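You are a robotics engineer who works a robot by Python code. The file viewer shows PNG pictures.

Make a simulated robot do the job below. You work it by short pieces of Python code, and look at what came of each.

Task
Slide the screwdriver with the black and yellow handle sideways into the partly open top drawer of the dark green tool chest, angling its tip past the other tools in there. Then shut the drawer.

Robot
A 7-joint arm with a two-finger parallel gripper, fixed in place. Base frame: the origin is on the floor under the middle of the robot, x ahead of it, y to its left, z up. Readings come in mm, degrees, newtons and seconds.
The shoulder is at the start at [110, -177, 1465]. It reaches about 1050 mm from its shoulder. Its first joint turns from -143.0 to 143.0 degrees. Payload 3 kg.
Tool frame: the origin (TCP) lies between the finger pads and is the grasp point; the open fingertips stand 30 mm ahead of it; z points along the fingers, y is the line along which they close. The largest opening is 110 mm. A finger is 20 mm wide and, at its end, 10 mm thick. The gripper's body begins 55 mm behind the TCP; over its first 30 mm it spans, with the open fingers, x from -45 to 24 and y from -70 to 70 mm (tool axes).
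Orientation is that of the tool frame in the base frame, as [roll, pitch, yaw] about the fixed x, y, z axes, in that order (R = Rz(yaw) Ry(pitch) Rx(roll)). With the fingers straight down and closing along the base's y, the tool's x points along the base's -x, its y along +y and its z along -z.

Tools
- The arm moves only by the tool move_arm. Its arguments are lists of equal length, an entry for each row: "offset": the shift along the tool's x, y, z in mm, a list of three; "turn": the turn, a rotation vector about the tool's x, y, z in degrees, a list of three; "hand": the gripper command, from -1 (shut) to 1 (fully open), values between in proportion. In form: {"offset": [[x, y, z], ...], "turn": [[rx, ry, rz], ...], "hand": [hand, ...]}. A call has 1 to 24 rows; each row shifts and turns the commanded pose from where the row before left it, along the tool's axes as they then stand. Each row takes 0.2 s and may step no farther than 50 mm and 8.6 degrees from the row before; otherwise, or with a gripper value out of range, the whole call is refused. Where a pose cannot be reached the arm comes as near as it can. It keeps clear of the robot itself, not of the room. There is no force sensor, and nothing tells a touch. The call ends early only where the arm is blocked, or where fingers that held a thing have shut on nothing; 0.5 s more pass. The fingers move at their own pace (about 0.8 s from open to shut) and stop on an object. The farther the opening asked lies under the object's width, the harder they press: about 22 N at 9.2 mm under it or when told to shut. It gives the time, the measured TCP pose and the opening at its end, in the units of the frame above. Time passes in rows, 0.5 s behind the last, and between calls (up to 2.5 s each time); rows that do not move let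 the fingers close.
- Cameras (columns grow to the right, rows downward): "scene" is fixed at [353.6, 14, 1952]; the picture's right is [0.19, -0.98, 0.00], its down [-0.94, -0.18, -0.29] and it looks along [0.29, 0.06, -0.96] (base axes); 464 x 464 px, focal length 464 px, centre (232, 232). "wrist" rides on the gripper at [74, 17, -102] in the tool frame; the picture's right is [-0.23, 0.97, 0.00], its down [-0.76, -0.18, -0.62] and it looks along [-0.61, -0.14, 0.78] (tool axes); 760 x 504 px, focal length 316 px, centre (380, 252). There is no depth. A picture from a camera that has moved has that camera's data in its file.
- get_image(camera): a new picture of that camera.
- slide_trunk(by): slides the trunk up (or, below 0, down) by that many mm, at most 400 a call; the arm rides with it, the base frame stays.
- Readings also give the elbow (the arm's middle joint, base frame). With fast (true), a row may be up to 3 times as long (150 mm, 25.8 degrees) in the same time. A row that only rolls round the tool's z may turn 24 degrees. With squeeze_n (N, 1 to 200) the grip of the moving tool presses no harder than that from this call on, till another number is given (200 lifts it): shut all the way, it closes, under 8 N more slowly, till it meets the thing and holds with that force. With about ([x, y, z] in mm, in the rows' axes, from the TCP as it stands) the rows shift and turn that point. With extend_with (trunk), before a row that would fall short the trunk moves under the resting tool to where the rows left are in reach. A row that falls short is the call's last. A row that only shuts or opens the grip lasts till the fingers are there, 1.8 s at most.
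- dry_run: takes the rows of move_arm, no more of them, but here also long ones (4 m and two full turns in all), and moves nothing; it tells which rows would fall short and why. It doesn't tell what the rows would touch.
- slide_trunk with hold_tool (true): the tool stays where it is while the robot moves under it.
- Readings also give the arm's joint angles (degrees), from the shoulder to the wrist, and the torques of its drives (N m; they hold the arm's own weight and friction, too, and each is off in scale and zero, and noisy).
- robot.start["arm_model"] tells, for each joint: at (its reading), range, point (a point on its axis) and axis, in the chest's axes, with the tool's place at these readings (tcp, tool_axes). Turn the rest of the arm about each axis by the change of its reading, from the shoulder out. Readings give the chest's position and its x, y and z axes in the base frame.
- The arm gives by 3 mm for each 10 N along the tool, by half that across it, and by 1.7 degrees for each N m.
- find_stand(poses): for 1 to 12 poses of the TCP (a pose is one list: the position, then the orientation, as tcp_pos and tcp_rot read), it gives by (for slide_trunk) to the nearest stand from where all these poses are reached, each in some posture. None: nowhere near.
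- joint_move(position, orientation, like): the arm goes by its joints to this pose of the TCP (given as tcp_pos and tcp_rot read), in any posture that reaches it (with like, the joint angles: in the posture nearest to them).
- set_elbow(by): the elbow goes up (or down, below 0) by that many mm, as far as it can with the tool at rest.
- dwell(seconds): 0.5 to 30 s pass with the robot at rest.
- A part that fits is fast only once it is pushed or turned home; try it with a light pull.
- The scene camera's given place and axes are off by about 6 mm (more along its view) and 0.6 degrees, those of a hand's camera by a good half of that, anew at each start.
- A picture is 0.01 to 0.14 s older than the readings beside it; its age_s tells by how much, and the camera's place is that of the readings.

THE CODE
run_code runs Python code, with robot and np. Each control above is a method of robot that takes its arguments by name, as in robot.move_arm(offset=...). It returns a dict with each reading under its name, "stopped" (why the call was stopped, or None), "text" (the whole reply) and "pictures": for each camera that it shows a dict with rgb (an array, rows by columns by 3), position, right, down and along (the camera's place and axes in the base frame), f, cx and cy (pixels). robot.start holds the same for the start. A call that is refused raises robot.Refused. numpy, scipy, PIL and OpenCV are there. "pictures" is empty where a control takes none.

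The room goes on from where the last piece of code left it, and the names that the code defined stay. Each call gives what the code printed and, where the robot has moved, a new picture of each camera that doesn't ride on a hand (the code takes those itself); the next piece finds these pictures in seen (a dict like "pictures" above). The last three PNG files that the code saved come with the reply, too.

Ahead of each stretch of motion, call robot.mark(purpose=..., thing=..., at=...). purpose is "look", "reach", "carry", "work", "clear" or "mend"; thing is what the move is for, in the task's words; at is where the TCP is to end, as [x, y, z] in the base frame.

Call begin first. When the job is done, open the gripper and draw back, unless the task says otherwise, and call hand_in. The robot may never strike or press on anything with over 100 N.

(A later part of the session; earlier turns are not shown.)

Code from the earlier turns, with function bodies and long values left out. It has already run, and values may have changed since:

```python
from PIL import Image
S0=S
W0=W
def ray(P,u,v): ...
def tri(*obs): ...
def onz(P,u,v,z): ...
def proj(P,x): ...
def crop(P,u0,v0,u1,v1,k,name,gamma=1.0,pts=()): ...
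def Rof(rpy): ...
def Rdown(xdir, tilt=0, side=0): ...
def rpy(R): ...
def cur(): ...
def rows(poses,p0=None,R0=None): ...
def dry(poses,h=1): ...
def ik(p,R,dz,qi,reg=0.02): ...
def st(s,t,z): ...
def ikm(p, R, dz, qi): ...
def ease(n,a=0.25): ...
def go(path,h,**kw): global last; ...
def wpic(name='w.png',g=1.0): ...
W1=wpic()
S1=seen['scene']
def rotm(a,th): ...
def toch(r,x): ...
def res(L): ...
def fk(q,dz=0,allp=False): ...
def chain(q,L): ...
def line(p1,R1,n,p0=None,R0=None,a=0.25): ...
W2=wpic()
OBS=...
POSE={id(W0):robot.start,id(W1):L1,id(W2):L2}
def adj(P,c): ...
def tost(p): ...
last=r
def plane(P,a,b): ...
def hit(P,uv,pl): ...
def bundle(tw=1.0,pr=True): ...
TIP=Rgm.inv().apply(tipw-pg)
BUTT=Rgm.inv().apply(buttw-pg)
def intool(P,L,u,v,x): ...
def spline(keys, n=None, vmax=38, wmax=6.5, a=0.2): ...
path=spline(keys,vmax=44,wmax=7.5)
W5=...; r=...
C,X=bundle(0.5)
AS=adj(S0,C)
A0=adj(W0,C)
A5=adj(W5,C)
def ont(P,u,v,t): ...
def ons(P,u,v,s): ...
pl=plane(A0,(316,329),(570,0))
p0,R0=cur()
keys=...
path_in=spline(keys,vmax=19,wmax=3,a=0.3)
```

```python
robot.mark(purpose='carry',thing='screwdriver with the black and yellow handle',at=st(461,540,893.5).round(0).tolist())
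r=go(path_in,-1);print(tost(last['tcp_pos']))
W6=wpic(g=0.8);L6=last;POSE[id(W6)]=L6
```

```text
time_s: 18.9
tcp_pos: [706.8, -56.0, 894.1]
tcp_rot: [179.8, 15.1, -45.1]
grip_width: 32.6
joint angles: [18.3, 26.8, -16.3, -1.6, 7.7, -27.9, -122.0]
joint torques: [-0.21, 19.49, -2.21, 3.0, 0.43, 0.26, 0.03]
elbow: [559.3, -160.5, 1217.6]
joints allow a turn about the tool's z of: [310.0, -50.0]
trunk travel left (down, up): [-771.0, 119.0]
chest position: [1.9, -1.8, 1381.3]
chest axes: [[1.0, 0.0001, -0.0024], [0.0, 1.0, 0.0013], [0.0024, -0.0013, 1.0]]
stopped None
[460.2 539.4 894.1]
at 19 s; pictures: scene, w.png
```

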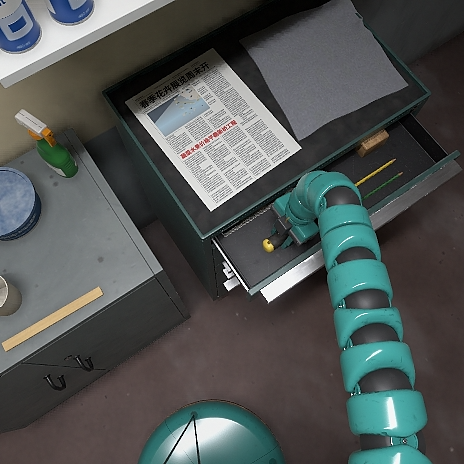

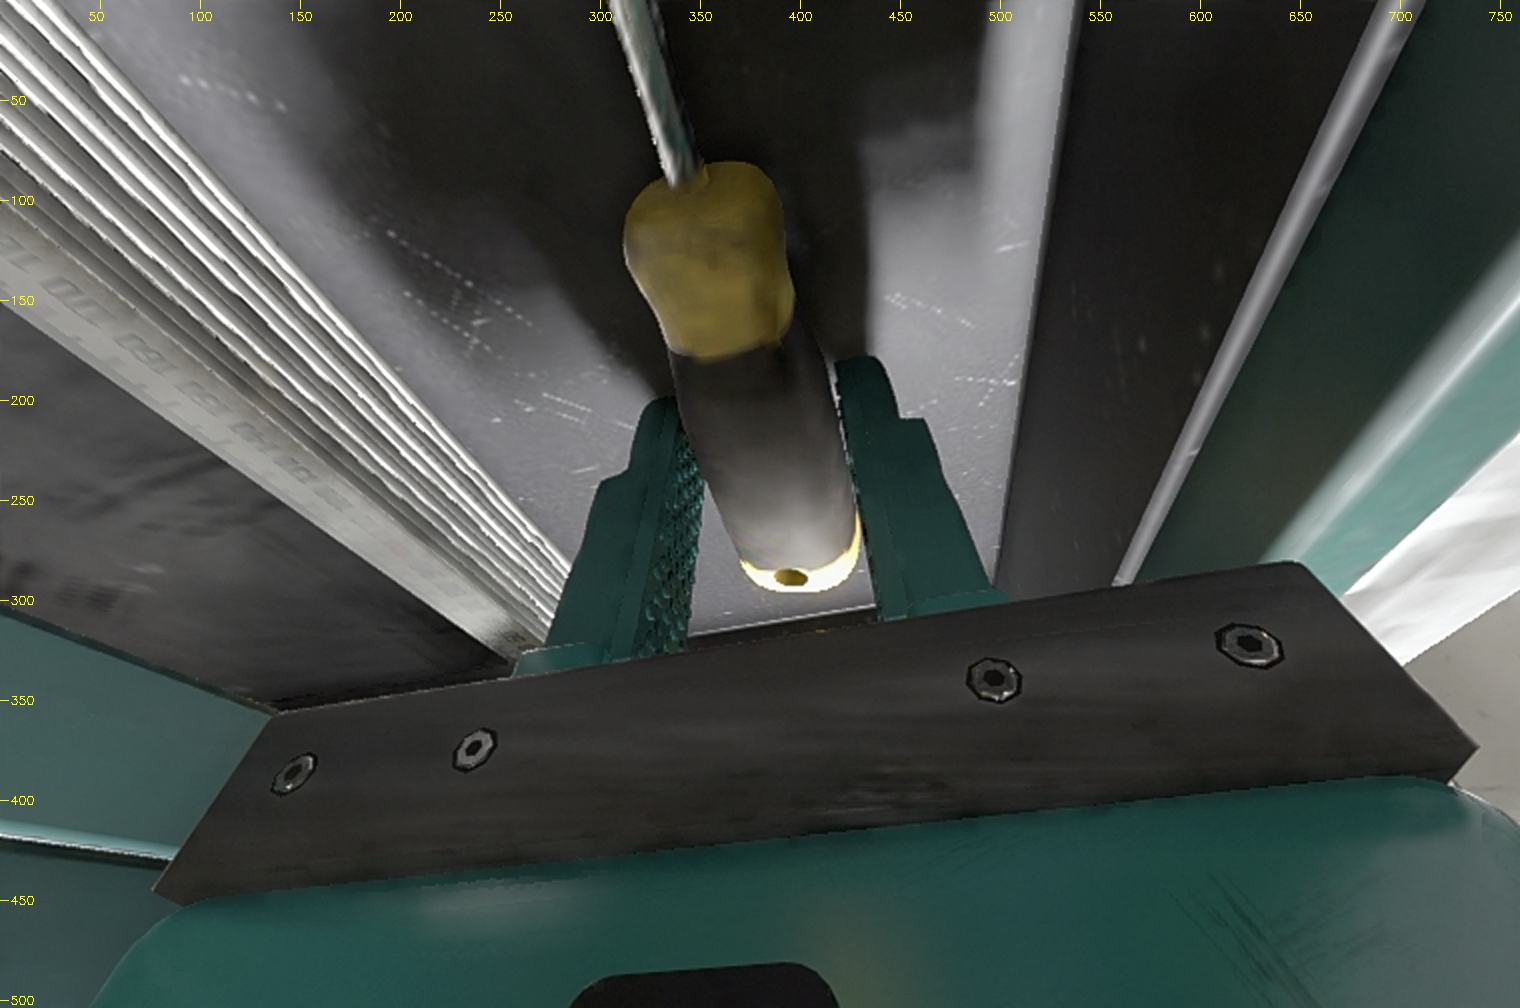

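```python
A6=adj(W6,C)
pl=plane(A5,(449,0),(451.5,101.5));print('floor/front',tost(hit(A6,(538,0),pl)),tost(hit(A6,(497,292),pl)))
pl=plane(A5,(280,144),(451.5,101.5));print('floor/left',tost(hit(A6,(346,318),pl)),tost(hit(A6,(437,303),pl)))
pl=plane(A5,(254,150),(305,220));print('rail bottom',tost(hit(A6,(0,306),pl)),tost(hit(A6,(135,356),pl)))
pl=plane(A5,(250,177),(303,240));print('rail top',tost(hit(A6,(0,416),pl)),tost(hit(A6,(85,428),pl)))
pl=plane(A5,(594,0),(551,140.5));print('handle out',tost(hit(A6,(760,294),pl)),tost(hit(A6,(702,332),pl)))
print(tost(hit(A0,(494,0),pl)),tost(hit(A0,(484,0),pl)),tost(hit(A0,(405,140),pl)),ons(A0,395,140,342))
for T in (680,690,700):
  for t0,t1 in ((10,25),(15,25),(20,25)):
    p0,R0=cur()
    keys=[[*p0,315,15,0],[*st(461,548,945),315,14,0],[*st(452,575,1000),305,12,0],[*st(390,T-25,1005),262,10,0],[*st(325,T,985),230,t0-3,0],[*st(316,T,940),225,t0,0]]
    pth=spline(keys,vmax=40,wmax=7.8);print(T,t0,t1,len(pth))
    dry(pth+[(st(400,T,938),Rdown(225,(t0+t1)/2)),(st(495,T,938),Rdown(225,t1))],0)
```

```text
floor/front [395.8 594.2 849.8] [396.6 403.  853.3]
floor/left [520.9 404.7 855.6] [444.4 404.  854.9]
rail bottom [531.6 599.4 936.8] [532.1 566.2 936.5]
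rail top [536.  586.4 954.6] [535.9 568.4 954.7]
handle out [344.  524.6 929.4] [343.8 492.2 929.5]
[343.  584.9 926.6] [338.3 587.8 918.5] [345.3 707.2 928.6] [342.  718.2 906.3]
680 10 25 18
every row is in reach
680 15 25 18
every row is in reach
680 20 25 18
every row is in reach
690 10 25 18
every row is in reach
690 15 25 18
every row is in reach
690 20 25 18
every row is in reach
700 10 25 18
every row is in reach
700 15 25 18
every row is in reach
700 20 25 18
every row is in reach
at 19 s; pictures: scene
```

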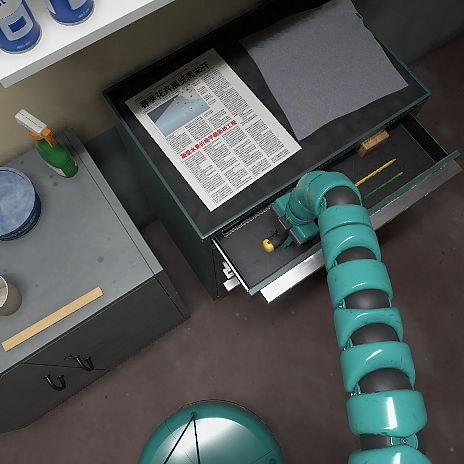

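```python
p0,R0=cur()
robot.mark(purpose='carry',thing='screwdriver with the black and yellow handle',at=(p0-[0,0,2.7]).round(0).tolist())
dn=R0.inv().apply([0,0,-2.7]).tolist()
r=robot.move_arm(offset=[dn,[0,0,0]],turn=[[0,0,0]]*2,hand=[-1,0.0]);last=r;print(r['text'])
W7=wpic('w7.png',0.8)
T=695
p0,R0=cur()
keys=[[*p0,315,15,0],[*st(461,546,945),315,14,0],[*st(452,575,1000),305,12,0],[*st(390,T-25,1005),262,11,0],[*st(321,T,985),230,13,0],[*st(314,T,941),225,15,0]]
pth=spline(keys,vmax=40,wmax=7.8)
r=dry(pth,0)
if 'every row' in r['text'] and last['grip_width']>48:
    robot.mark(purpose='reach',thing='top drawer of the dark green tool chest',at=pth[-1][0].round(0).tolist())
    r=go(pth,0.0);print(tost(last['tcp_pos']))
    W8=wpic(g=0.9);L8=last;POSE[id(W8)]=L8
```

```text
time_s: 19.6
tcp_pos: [707.5, -56.0, 890.1]
tcp_rot: [179.8, 15.2, -45.0]
grip_width: 54.7
joint angles: [17.5, 26.5, -15.8, -1.2, 7.4, -28.1, -122.3]
joint torques: [0.46, 17.59, -1.99, 4.49, 0.51, -0.19, 0.1]
elbow: [558.4, -158.3, 1215.3]
joints allow a turn about the tool's z of: [310.0, -50.0]
trunk travel left (down, up): [-771.0, 119.0]
chest position: [1.8, -1.7, 1381.3]
chest axes: [[1.0, 0.0, -0.0023], [0.0, 1.0, 0.0012], [0.0023, -0.0012, 1.0]]
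every row is in reach
time_s: 23.6
tcp_pos: [712.5, -270.5, 942.2]
tcp_rot: [180.0, 15.0, -135.0]
grip_width: 54.7
joint angles: [60.7, 36.3, -35.9, -10.2, 36.1, -15.9, -55.9]
joint torques: [0.46, 11.07, 2.98, 3.85, 0.43, 0.1, 0.08]
elbow: [497.6, -309.9, 1304.0]
joints allow a turn about the tool's z of: [230.0, -120.0]
trunk travel left (down, up): [-771.0, 119.0]
chest position: [3.0, -1.5, 1379.9]
chest axes: [[1.0, 0.0, -0.0021], [0.0, 1.0, 0.0021], [0.0021, -0.0021, 1.0]]
stopped None
[312.5 695.1 942.2]
at 24 s; pictures: scene, w7.png, w.png
```

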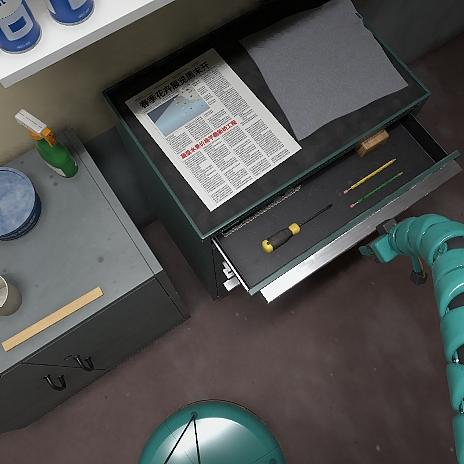

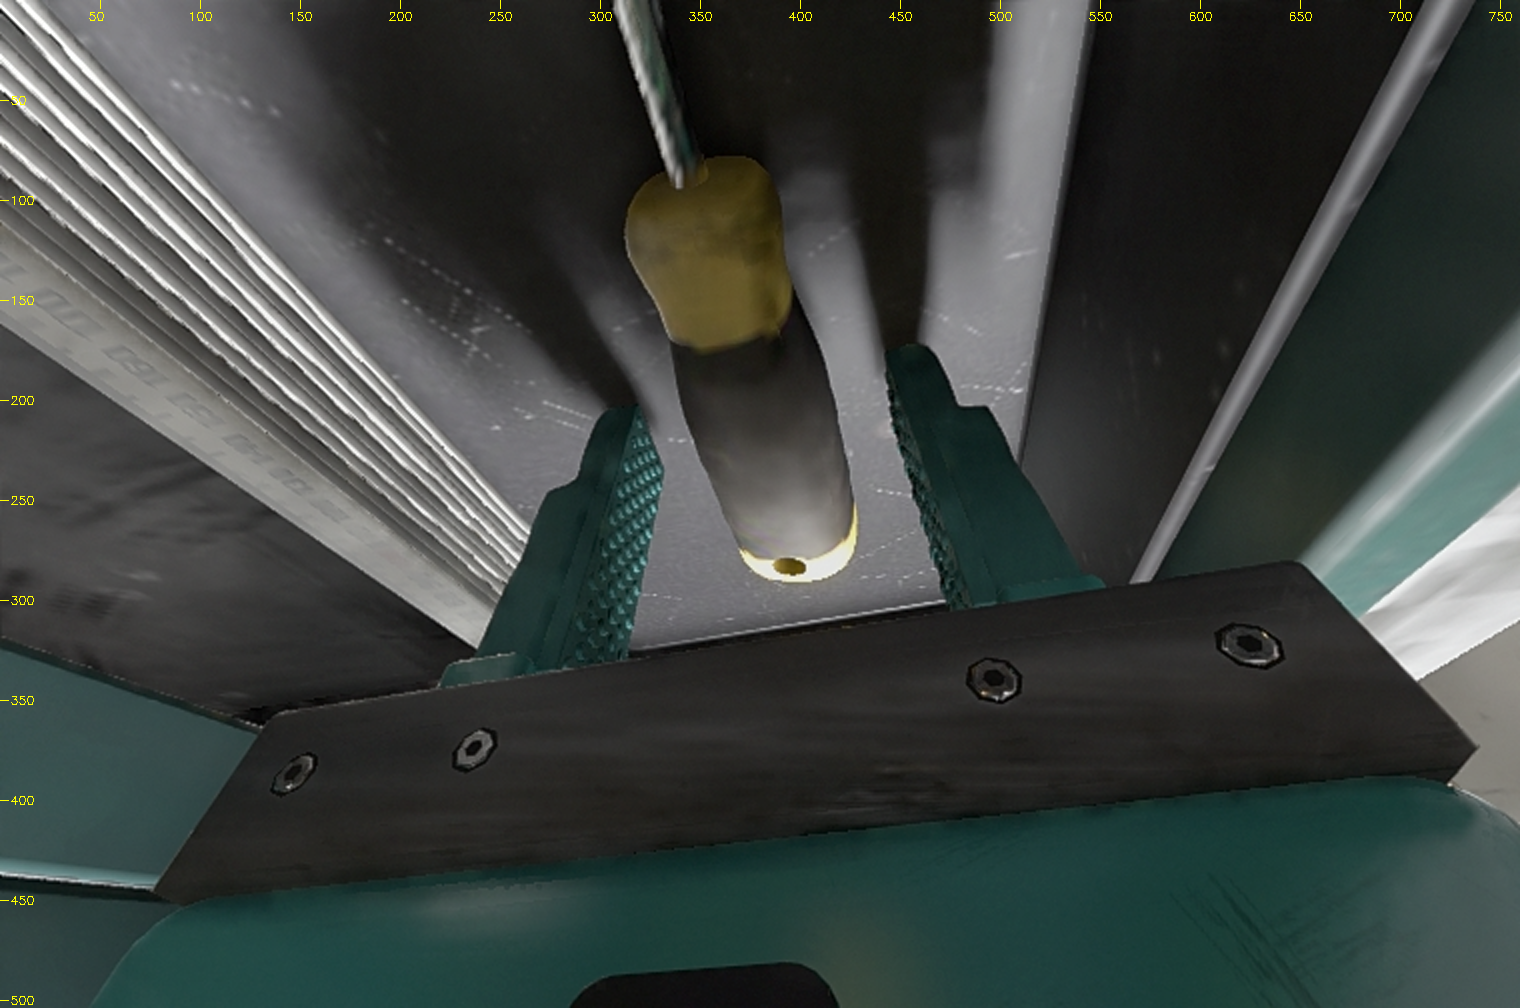

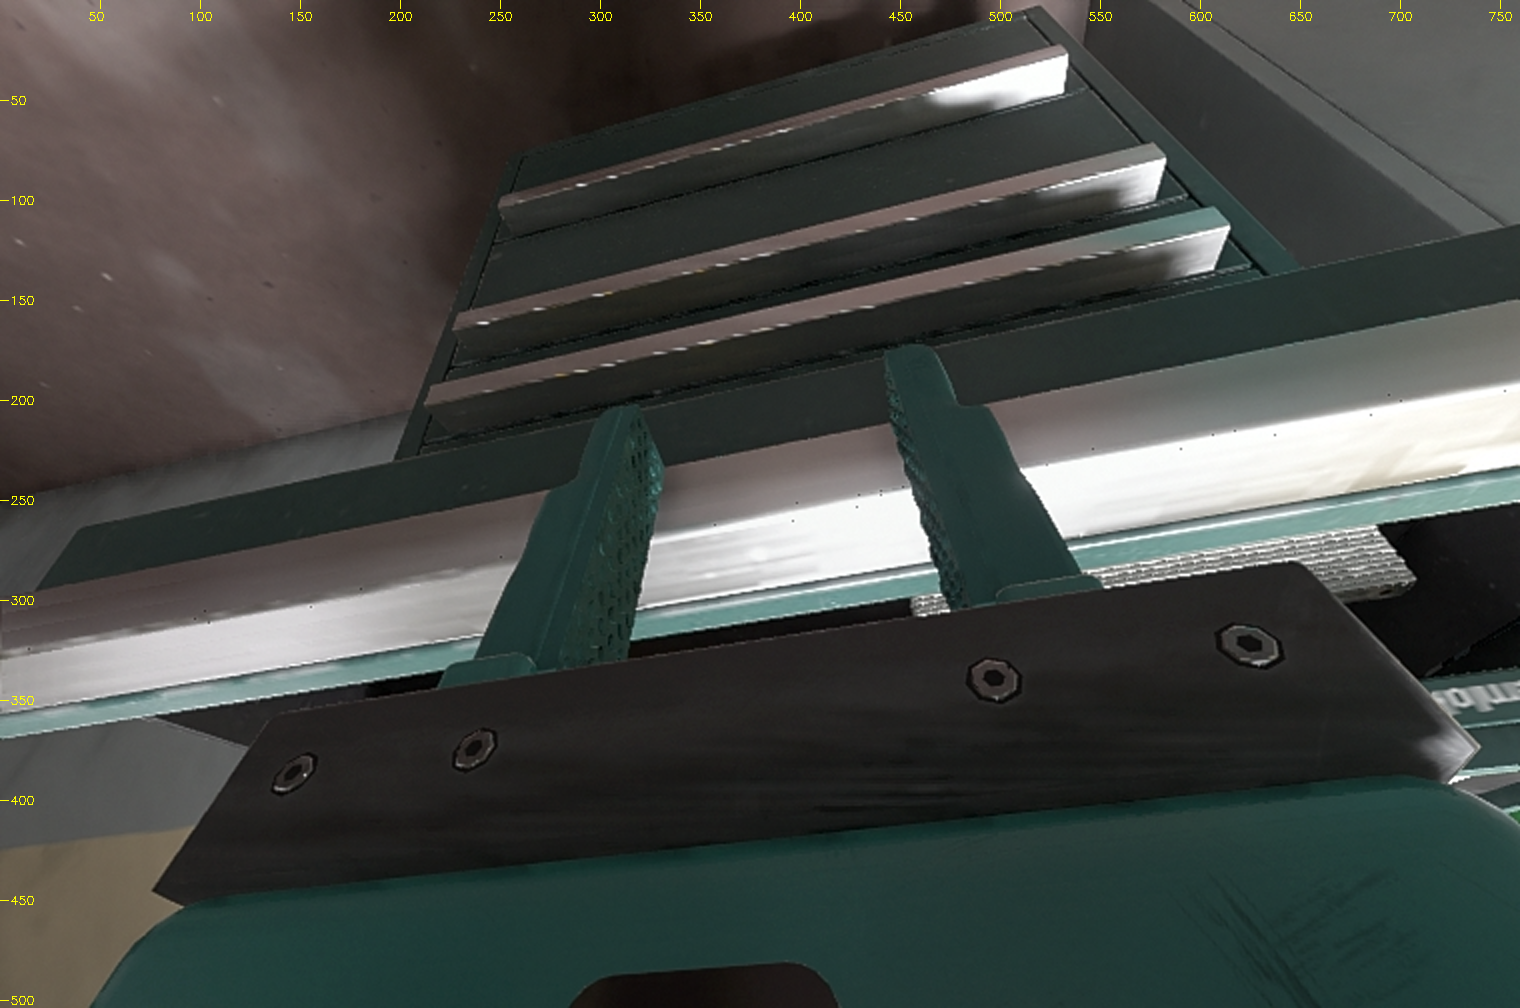

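```python
S8=seen['scene'];A8=adj(W8,C)
pl=plane(A5,(594,0),(551,140.5))
print('lip top',[tost(hit(A8,uv,pl)) for uv in [(0,330),(330,267),(760,190)]])
print('lip bottom',[ons(A8,*uv,343) for uv in [(333,232),(760,150)]])
print('lower pulls L',[ont(A8,*uv,409) for uv in [(614.5,113),(583,79.5),(534,27)]])
print('lower pulls R',[ont(A8,*uv,988) for uv in [(211.5,203),(226,165),(248.5,104.5)]])
print(tri((AS,228.5,279),(A8,583,79.5)),tost(tri((AS,228.5,279),(A8,583,79.5))[0]),tost(tri((AS,228.3,291.5),(A8,534,27))[0]))
print('R corner',tost(onz(AS,462.7,169.3,928)))
p0,R0=cur();CN=np.array([-10,0,30.]);print(tost(p0+R0.apply(CN)))
def push(s1,tilt1,n,tilt0,z1=916,a=0.3):
    p0,R0=cur();c0=tost(p0+R0.apply(CN));out=[]
    for u in ease(n,a):
        R=Rdown(225,tilt0+(tilt1-tilt0)*u);c=st(c0[0]+(s1-c0[0])*u,c0[1]+(T-c0[1])*u,c0[2]+(z1-c0[2])*u);out.append((c-R.apply(CN),R))
    return out
pp=push(494,25,18,15);dry(pp+[(st(508,T,916)-Rdown(225,25).apply(CN),Rdown(225,25))],0);print(tost(pp[-1][0]))
```

```text
lip top [array([345.8, 946.4, 925.6]), array([343.4, 729.6, 924.9]), array([342.2, 536.1, 926.2])]
lip bottom [array([343. , 728.6, 901.6]), array([343. , 519.8, 903. ])]
lower pulls L [array([502.5, 409. , 646.8]), array([502.6, 409. , 554.6]), array([502.1, 409. , 348.7])]
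lower pulls R [array([498.3, 988. , 651.8]), array([499.3, 988. , 558.3]), array([500.2, 988. , 356.6])]
(array([644.3,  66.9, 553.6]), [0.4, 0.4]) [502.9 408.3 553.6] [503.4 406.9 344.2]
R corner [344.7 990.4 928. ]
[330.  695.1 915.8]
every row is in reach
[472.3 695.  939. ]
at 24 s; pictures: scene
```

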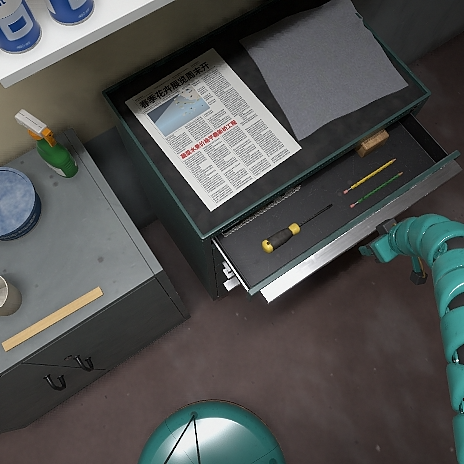

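```python
pp=push(503,25,19,15,z1=915,a=0.33)
r=dry(pp,0)
if 'every row' in r['text']:
    robot.mark(purpose='work',thing='top drawer of the dark green tool chest',at=pp[-1][0].round(0).tolist())
    r=go(pp,0.0);p0,R0=cur();print(tost(p0+R0.apply(CN)),pp[-1][0])
    W9=wpic(g=0.7);L9=last
    S9=robot.get_image(camera='scene')['pictures']['scene'];crop(S9,180,70,464,320,5,'a.png',0.6)
```

```text
every row is in reach
time_s: 27.6
tcp_pos: [830.4, -153.0, 938.1]
tcp_rot: [179.9, 24.7, -135.0]
grip_width: 55.2
joint angles: [30.2, 28.0, -17.2, -2.4, 15.1, -19.0, -47.7]
joint torques: [-2.17, 21.15, -4.12, 11.48, 1.22, 4.22, 0.17]
elbow: [558.5, -243.5, 1235.1]
joints allow a turn about the tool's z of: [240.0, -120.0]
trunk travel left (down, up): [-771.0, 119.0]
chest position: [3.0, -3.4, 1380.1]
chest axes: [[1.0, -0.0003, -0.0018], [0.0003, 1.0, 0.0021], [0.0018, -0.0021, 1.0]]
stopped None
[500.6 695.3 915. ] [ 831.74412902 -151.13877098  937.96305099]
at 28 s; pictures: scene, w.png, a.png
```

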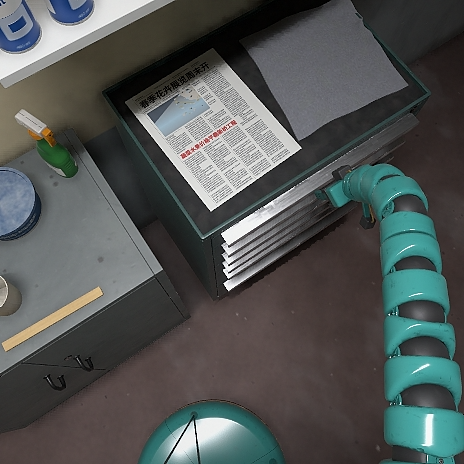

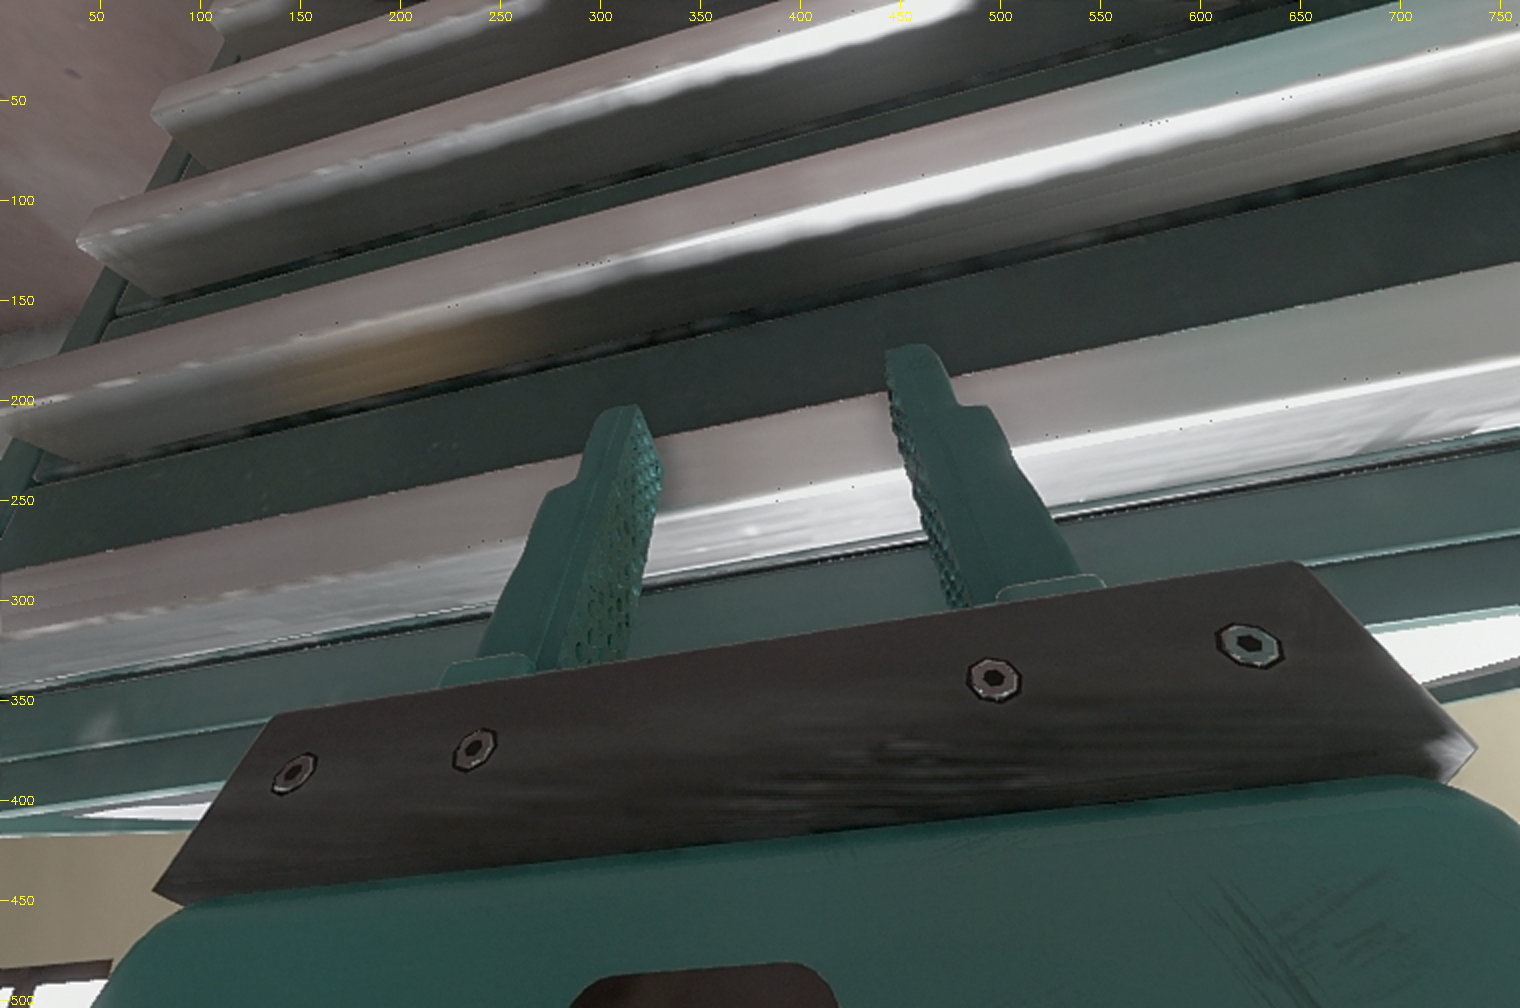

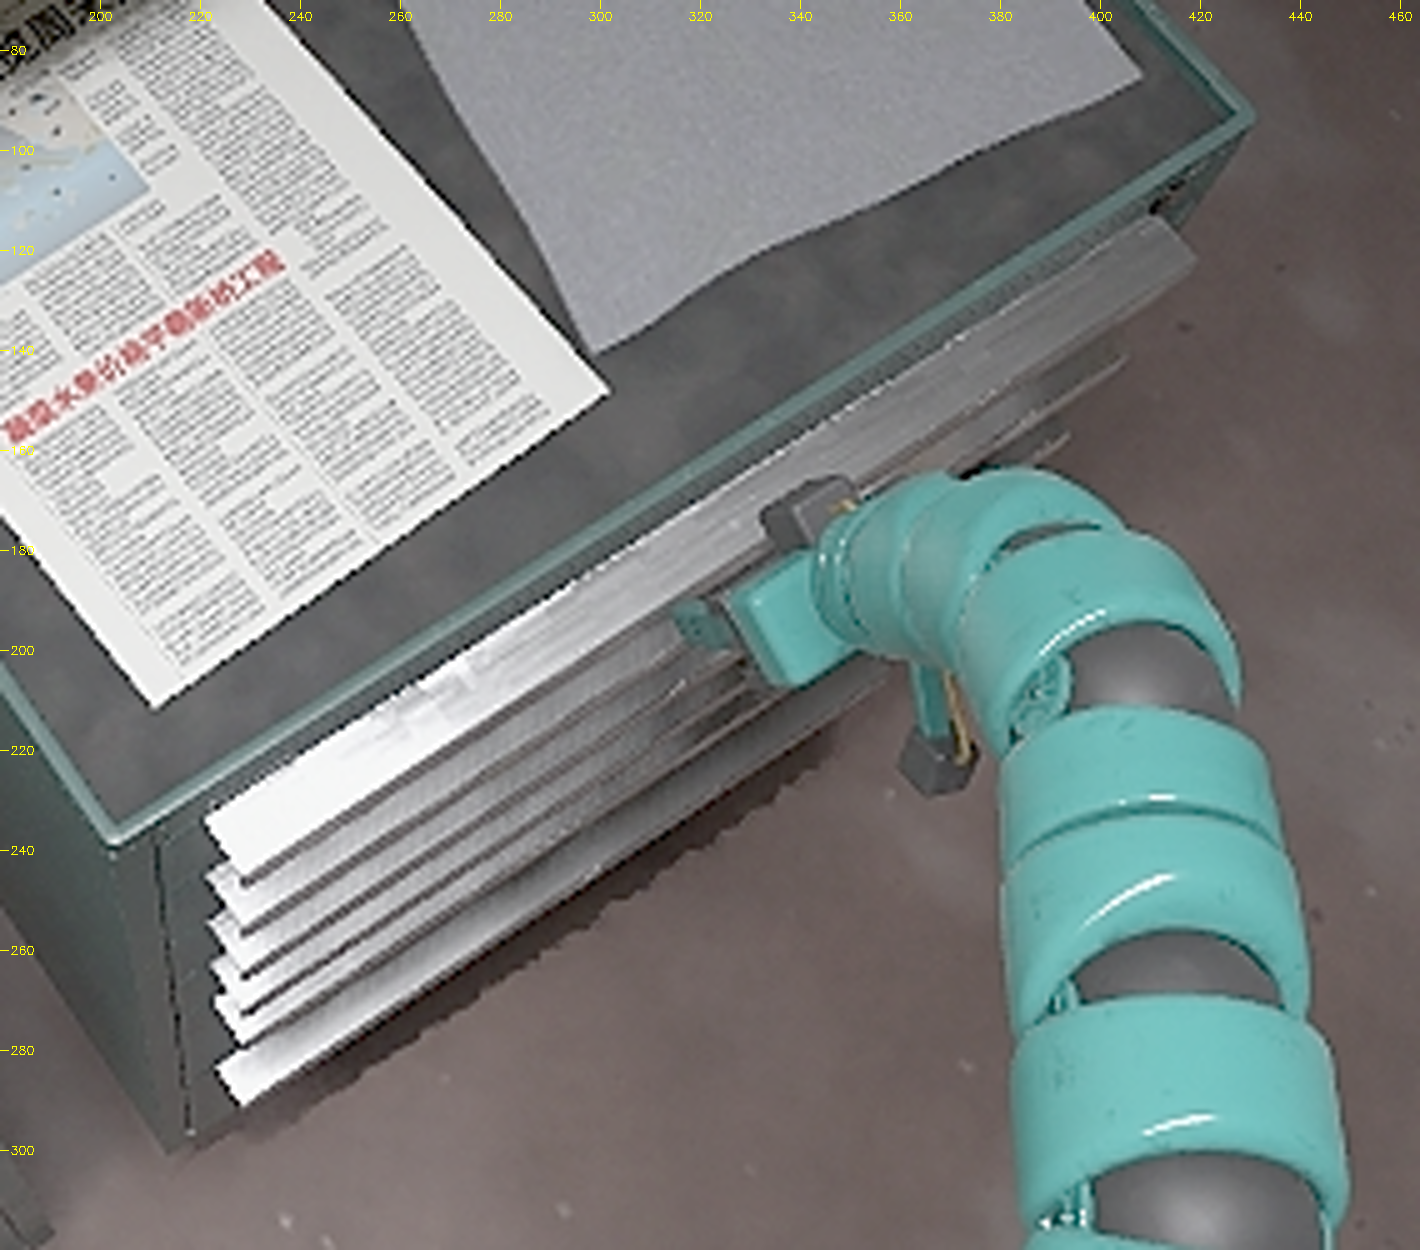

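```python
A9=adj(W9,C)
acc=np.mean([robot.get_image(camera='scene')['pictures']['scene']['rgb'].astype(float) for _ in range(4)],0).astype(np.uint8)
Sa=dict(AS);Sa['rgb']=acc
crop(Sa,198,222,250,300,16,'a.png',0.8,pts=[st(502.5,408.4,z) for z in (927.3,553.6,346)])
crop(W9,0,90,150,290,6,'b.png',0.5)
crop(W9,560,170,760,290,7,'c.png',0.6)
print(tost(onz(AS,228.5,246.8,927.3)),tost(onz(AS,220.8,234,928.4)),tost(onz(AS,419.5,121.7,928)))
print('2nd pull R',ont(A9,38,123,988),ont(A9,75,58,988),'top lip',tost(onz(A9,330,258,925.5)),tost(onz(A9,330,218.5,902)))
```

```text
[499.2 407.4 927.3] [534.6 409.5 928.4] [503.7 989.6 928. ]
2nd pull R [500.  988.  744.7] [500.1 988.  651.2] top lip [504.7 727.5 925.5] [504.5 726.9 902. ]
at 28 s; pictures: a.png, b.png, c.png
```

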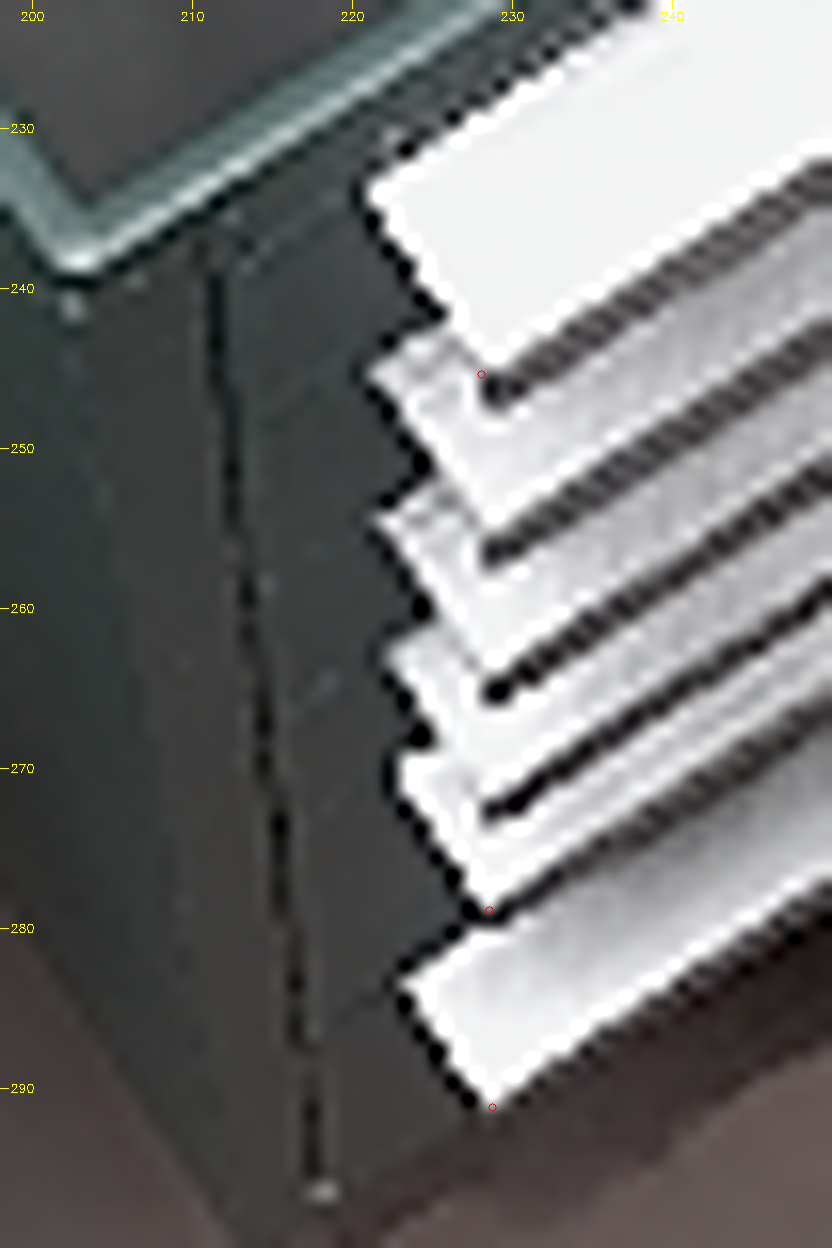

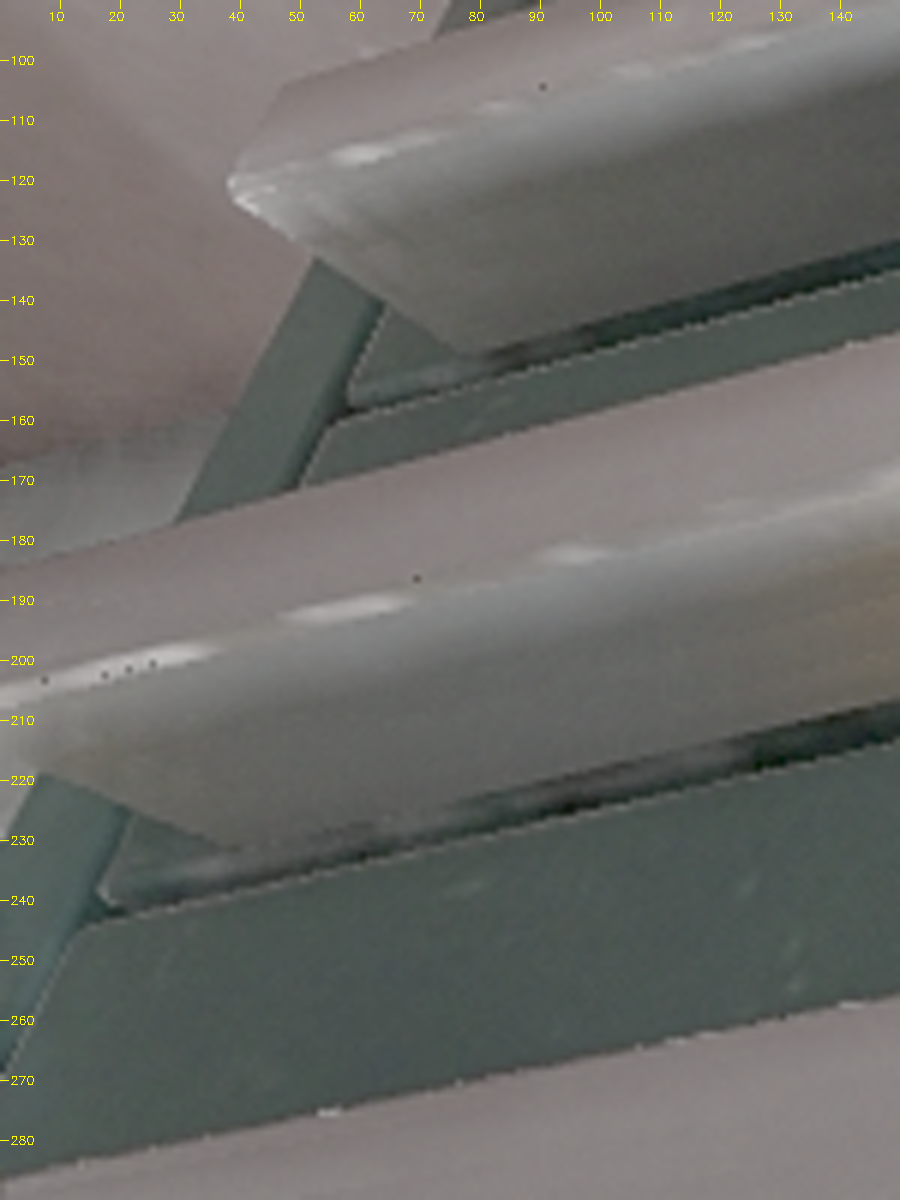

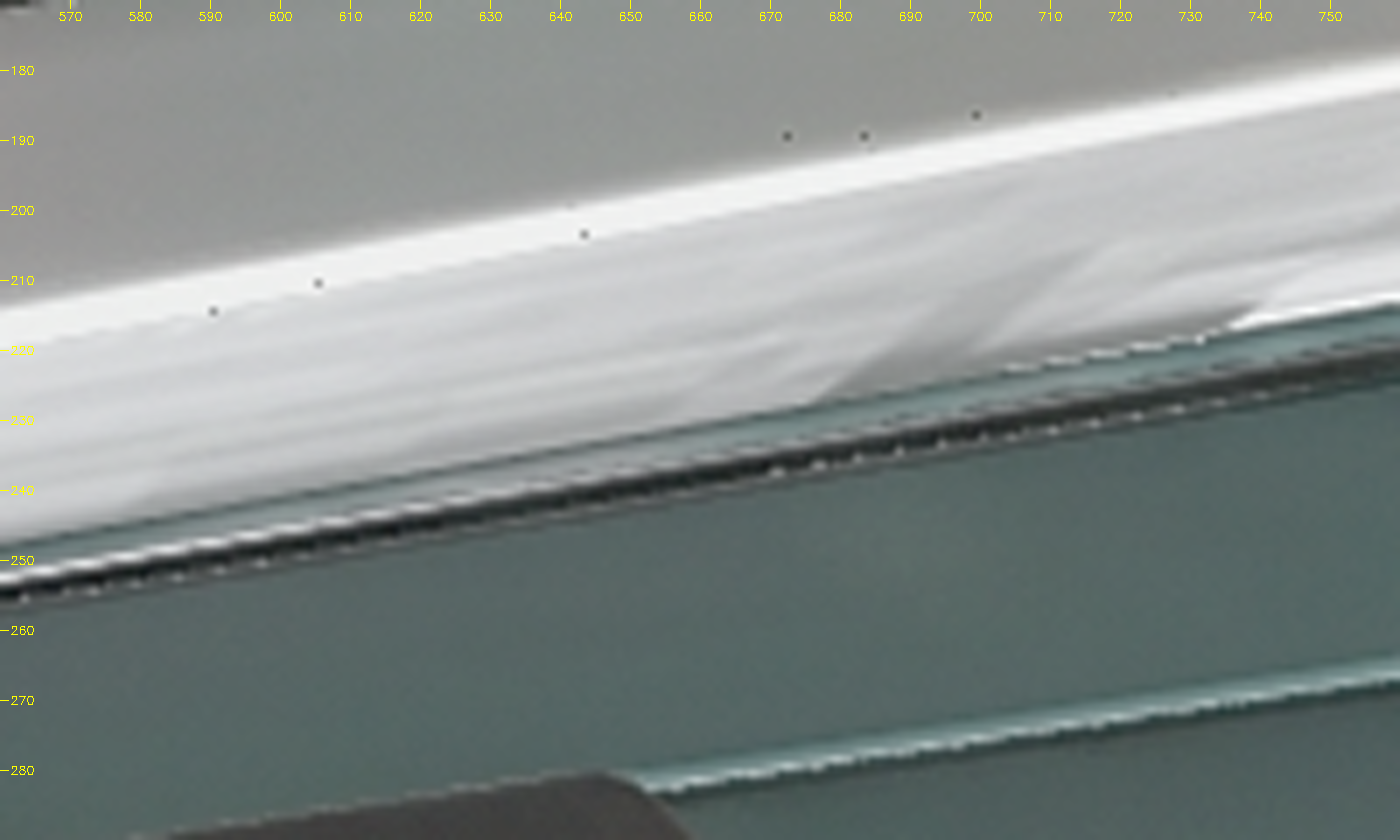

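```python
p0,R0=cur()
keys=[[*p0,225,24.7,0],[*st(450,T,950),225,24,0],[*st(390,T,1020),225,20,0]]
pth=spline(keys,vmax=30,wmax=5,a=0.3)
r=dry(pth,1)
if 'every row' in r['text']:
    robot.mark(purpose='clear',thing='top drawer of the dark green tool chest',at=pth[-1][0].round(0).tolist())
    r=go(pth,np.clip(np.linspace(-0.3,1.2,len(pth)),0,1))
    W10=wpic(g=0.7)
    Sf=robot.get_image(camera='scene')['pictures']['scene']
    Image.fromarray(np.hstack([S1['rgb'],Sf['rgb']])).resize((1856,928),Image.LANCZOS).save('cmp.png')
    Sa=dict(AS);Sa['rgb']=Sf['rgb'];crop(Sa,198,222,250,300,12,'a.png',0.8,pts=[st(502.5,408.4,z) for z in (927.3,553.6,346)])
```

```text
every row is in reach
time_s: 30.1
tcp_pos: [767.4, -213.6, 1021.0]
tcp_rot: [-179.9, 20.3, -135.1]
grip_width: 109.5
joint angles: [60.5, 32.8, -34.8, -3.2, 21.1, -21.4, -41.2]
joint torques: [-0.12, 11.17, 1.11, 5.19, 0.4, 0.11, 0.07]
elbow: [502.8, -304.1, 1310.7]
joints allow a turn about the tool's z of: [220.0, -130.0]
trunk travel left (down, up): [-771.0, 119.0]
chest position: [3.0, -2.5, 1383.9]
chest axes: [[1.0, 0.0, -0.0021], [0.0, 1.0, 0.002], [0.0021, -0.002, 1.0]]
stopped None
at 30 s; pictures: scene, w.png, cmp.png, a.png
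```

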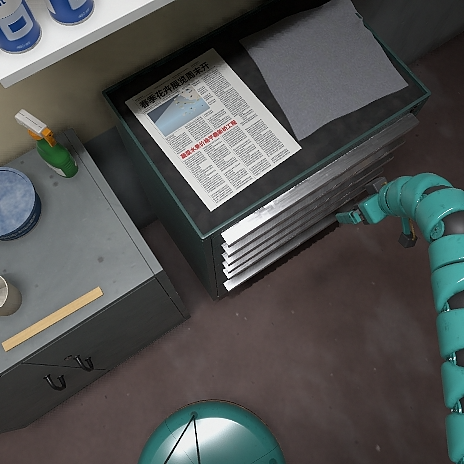

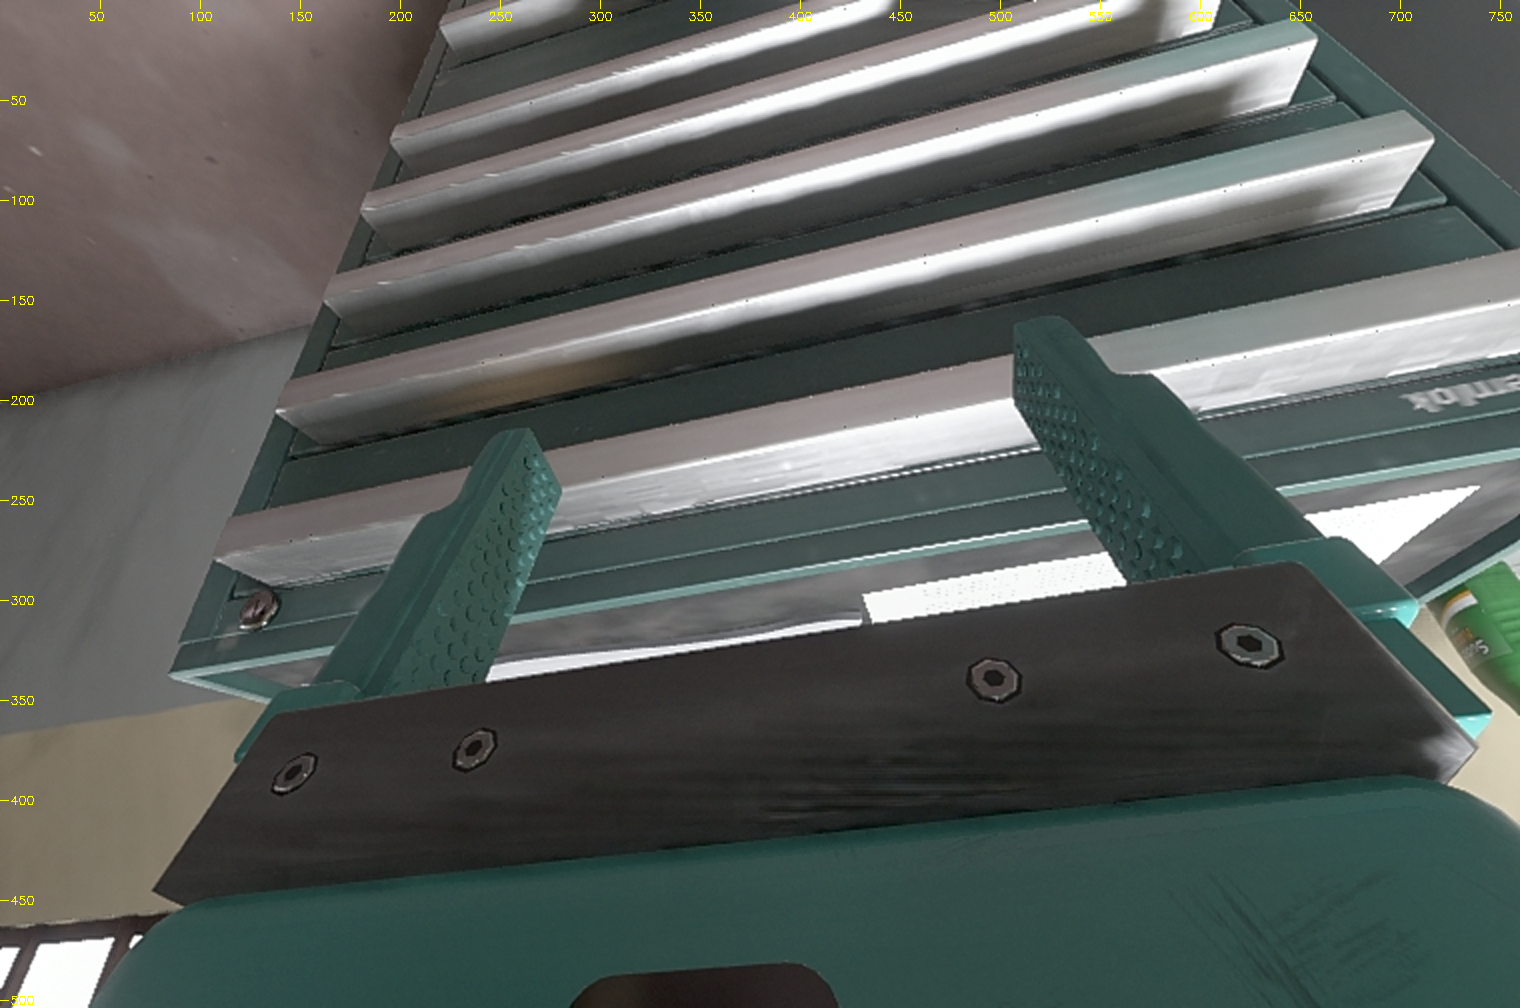

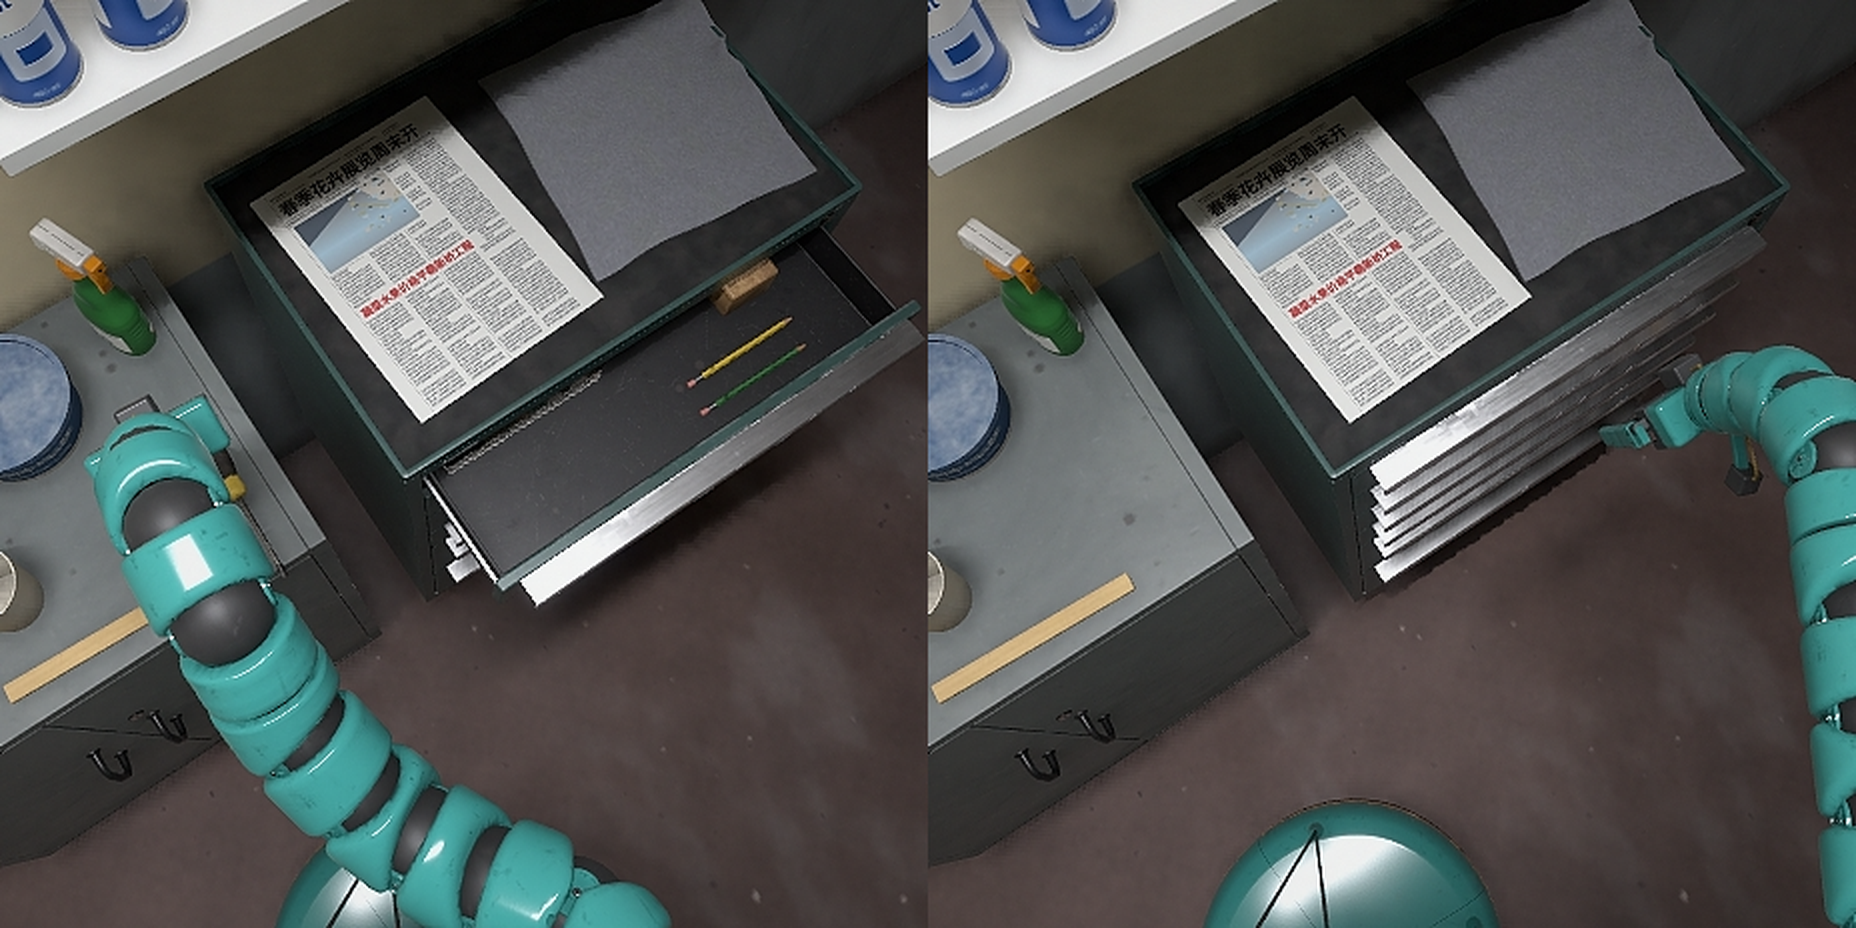

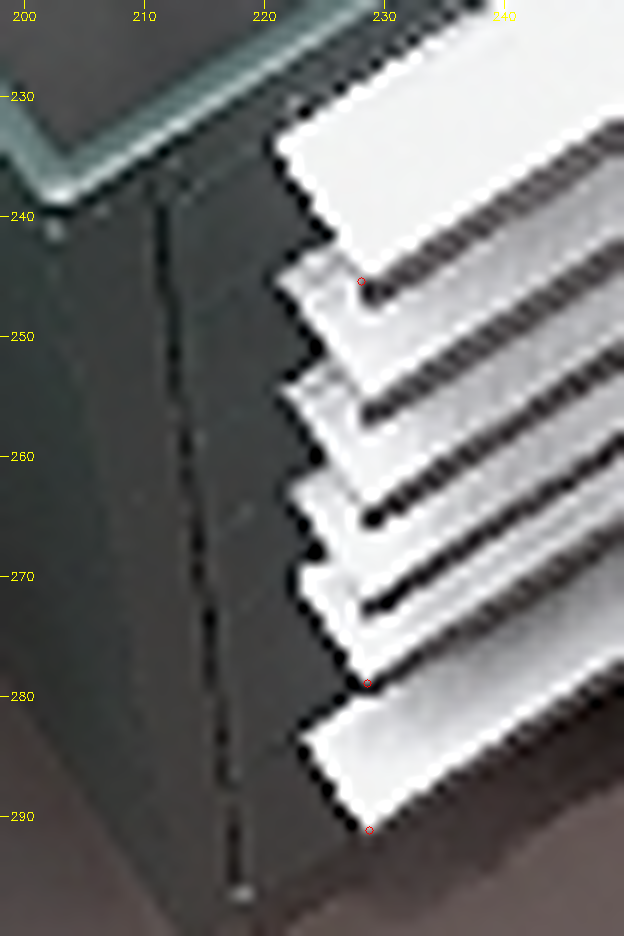

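Request:
hand_in()

```text
Handed in.
```

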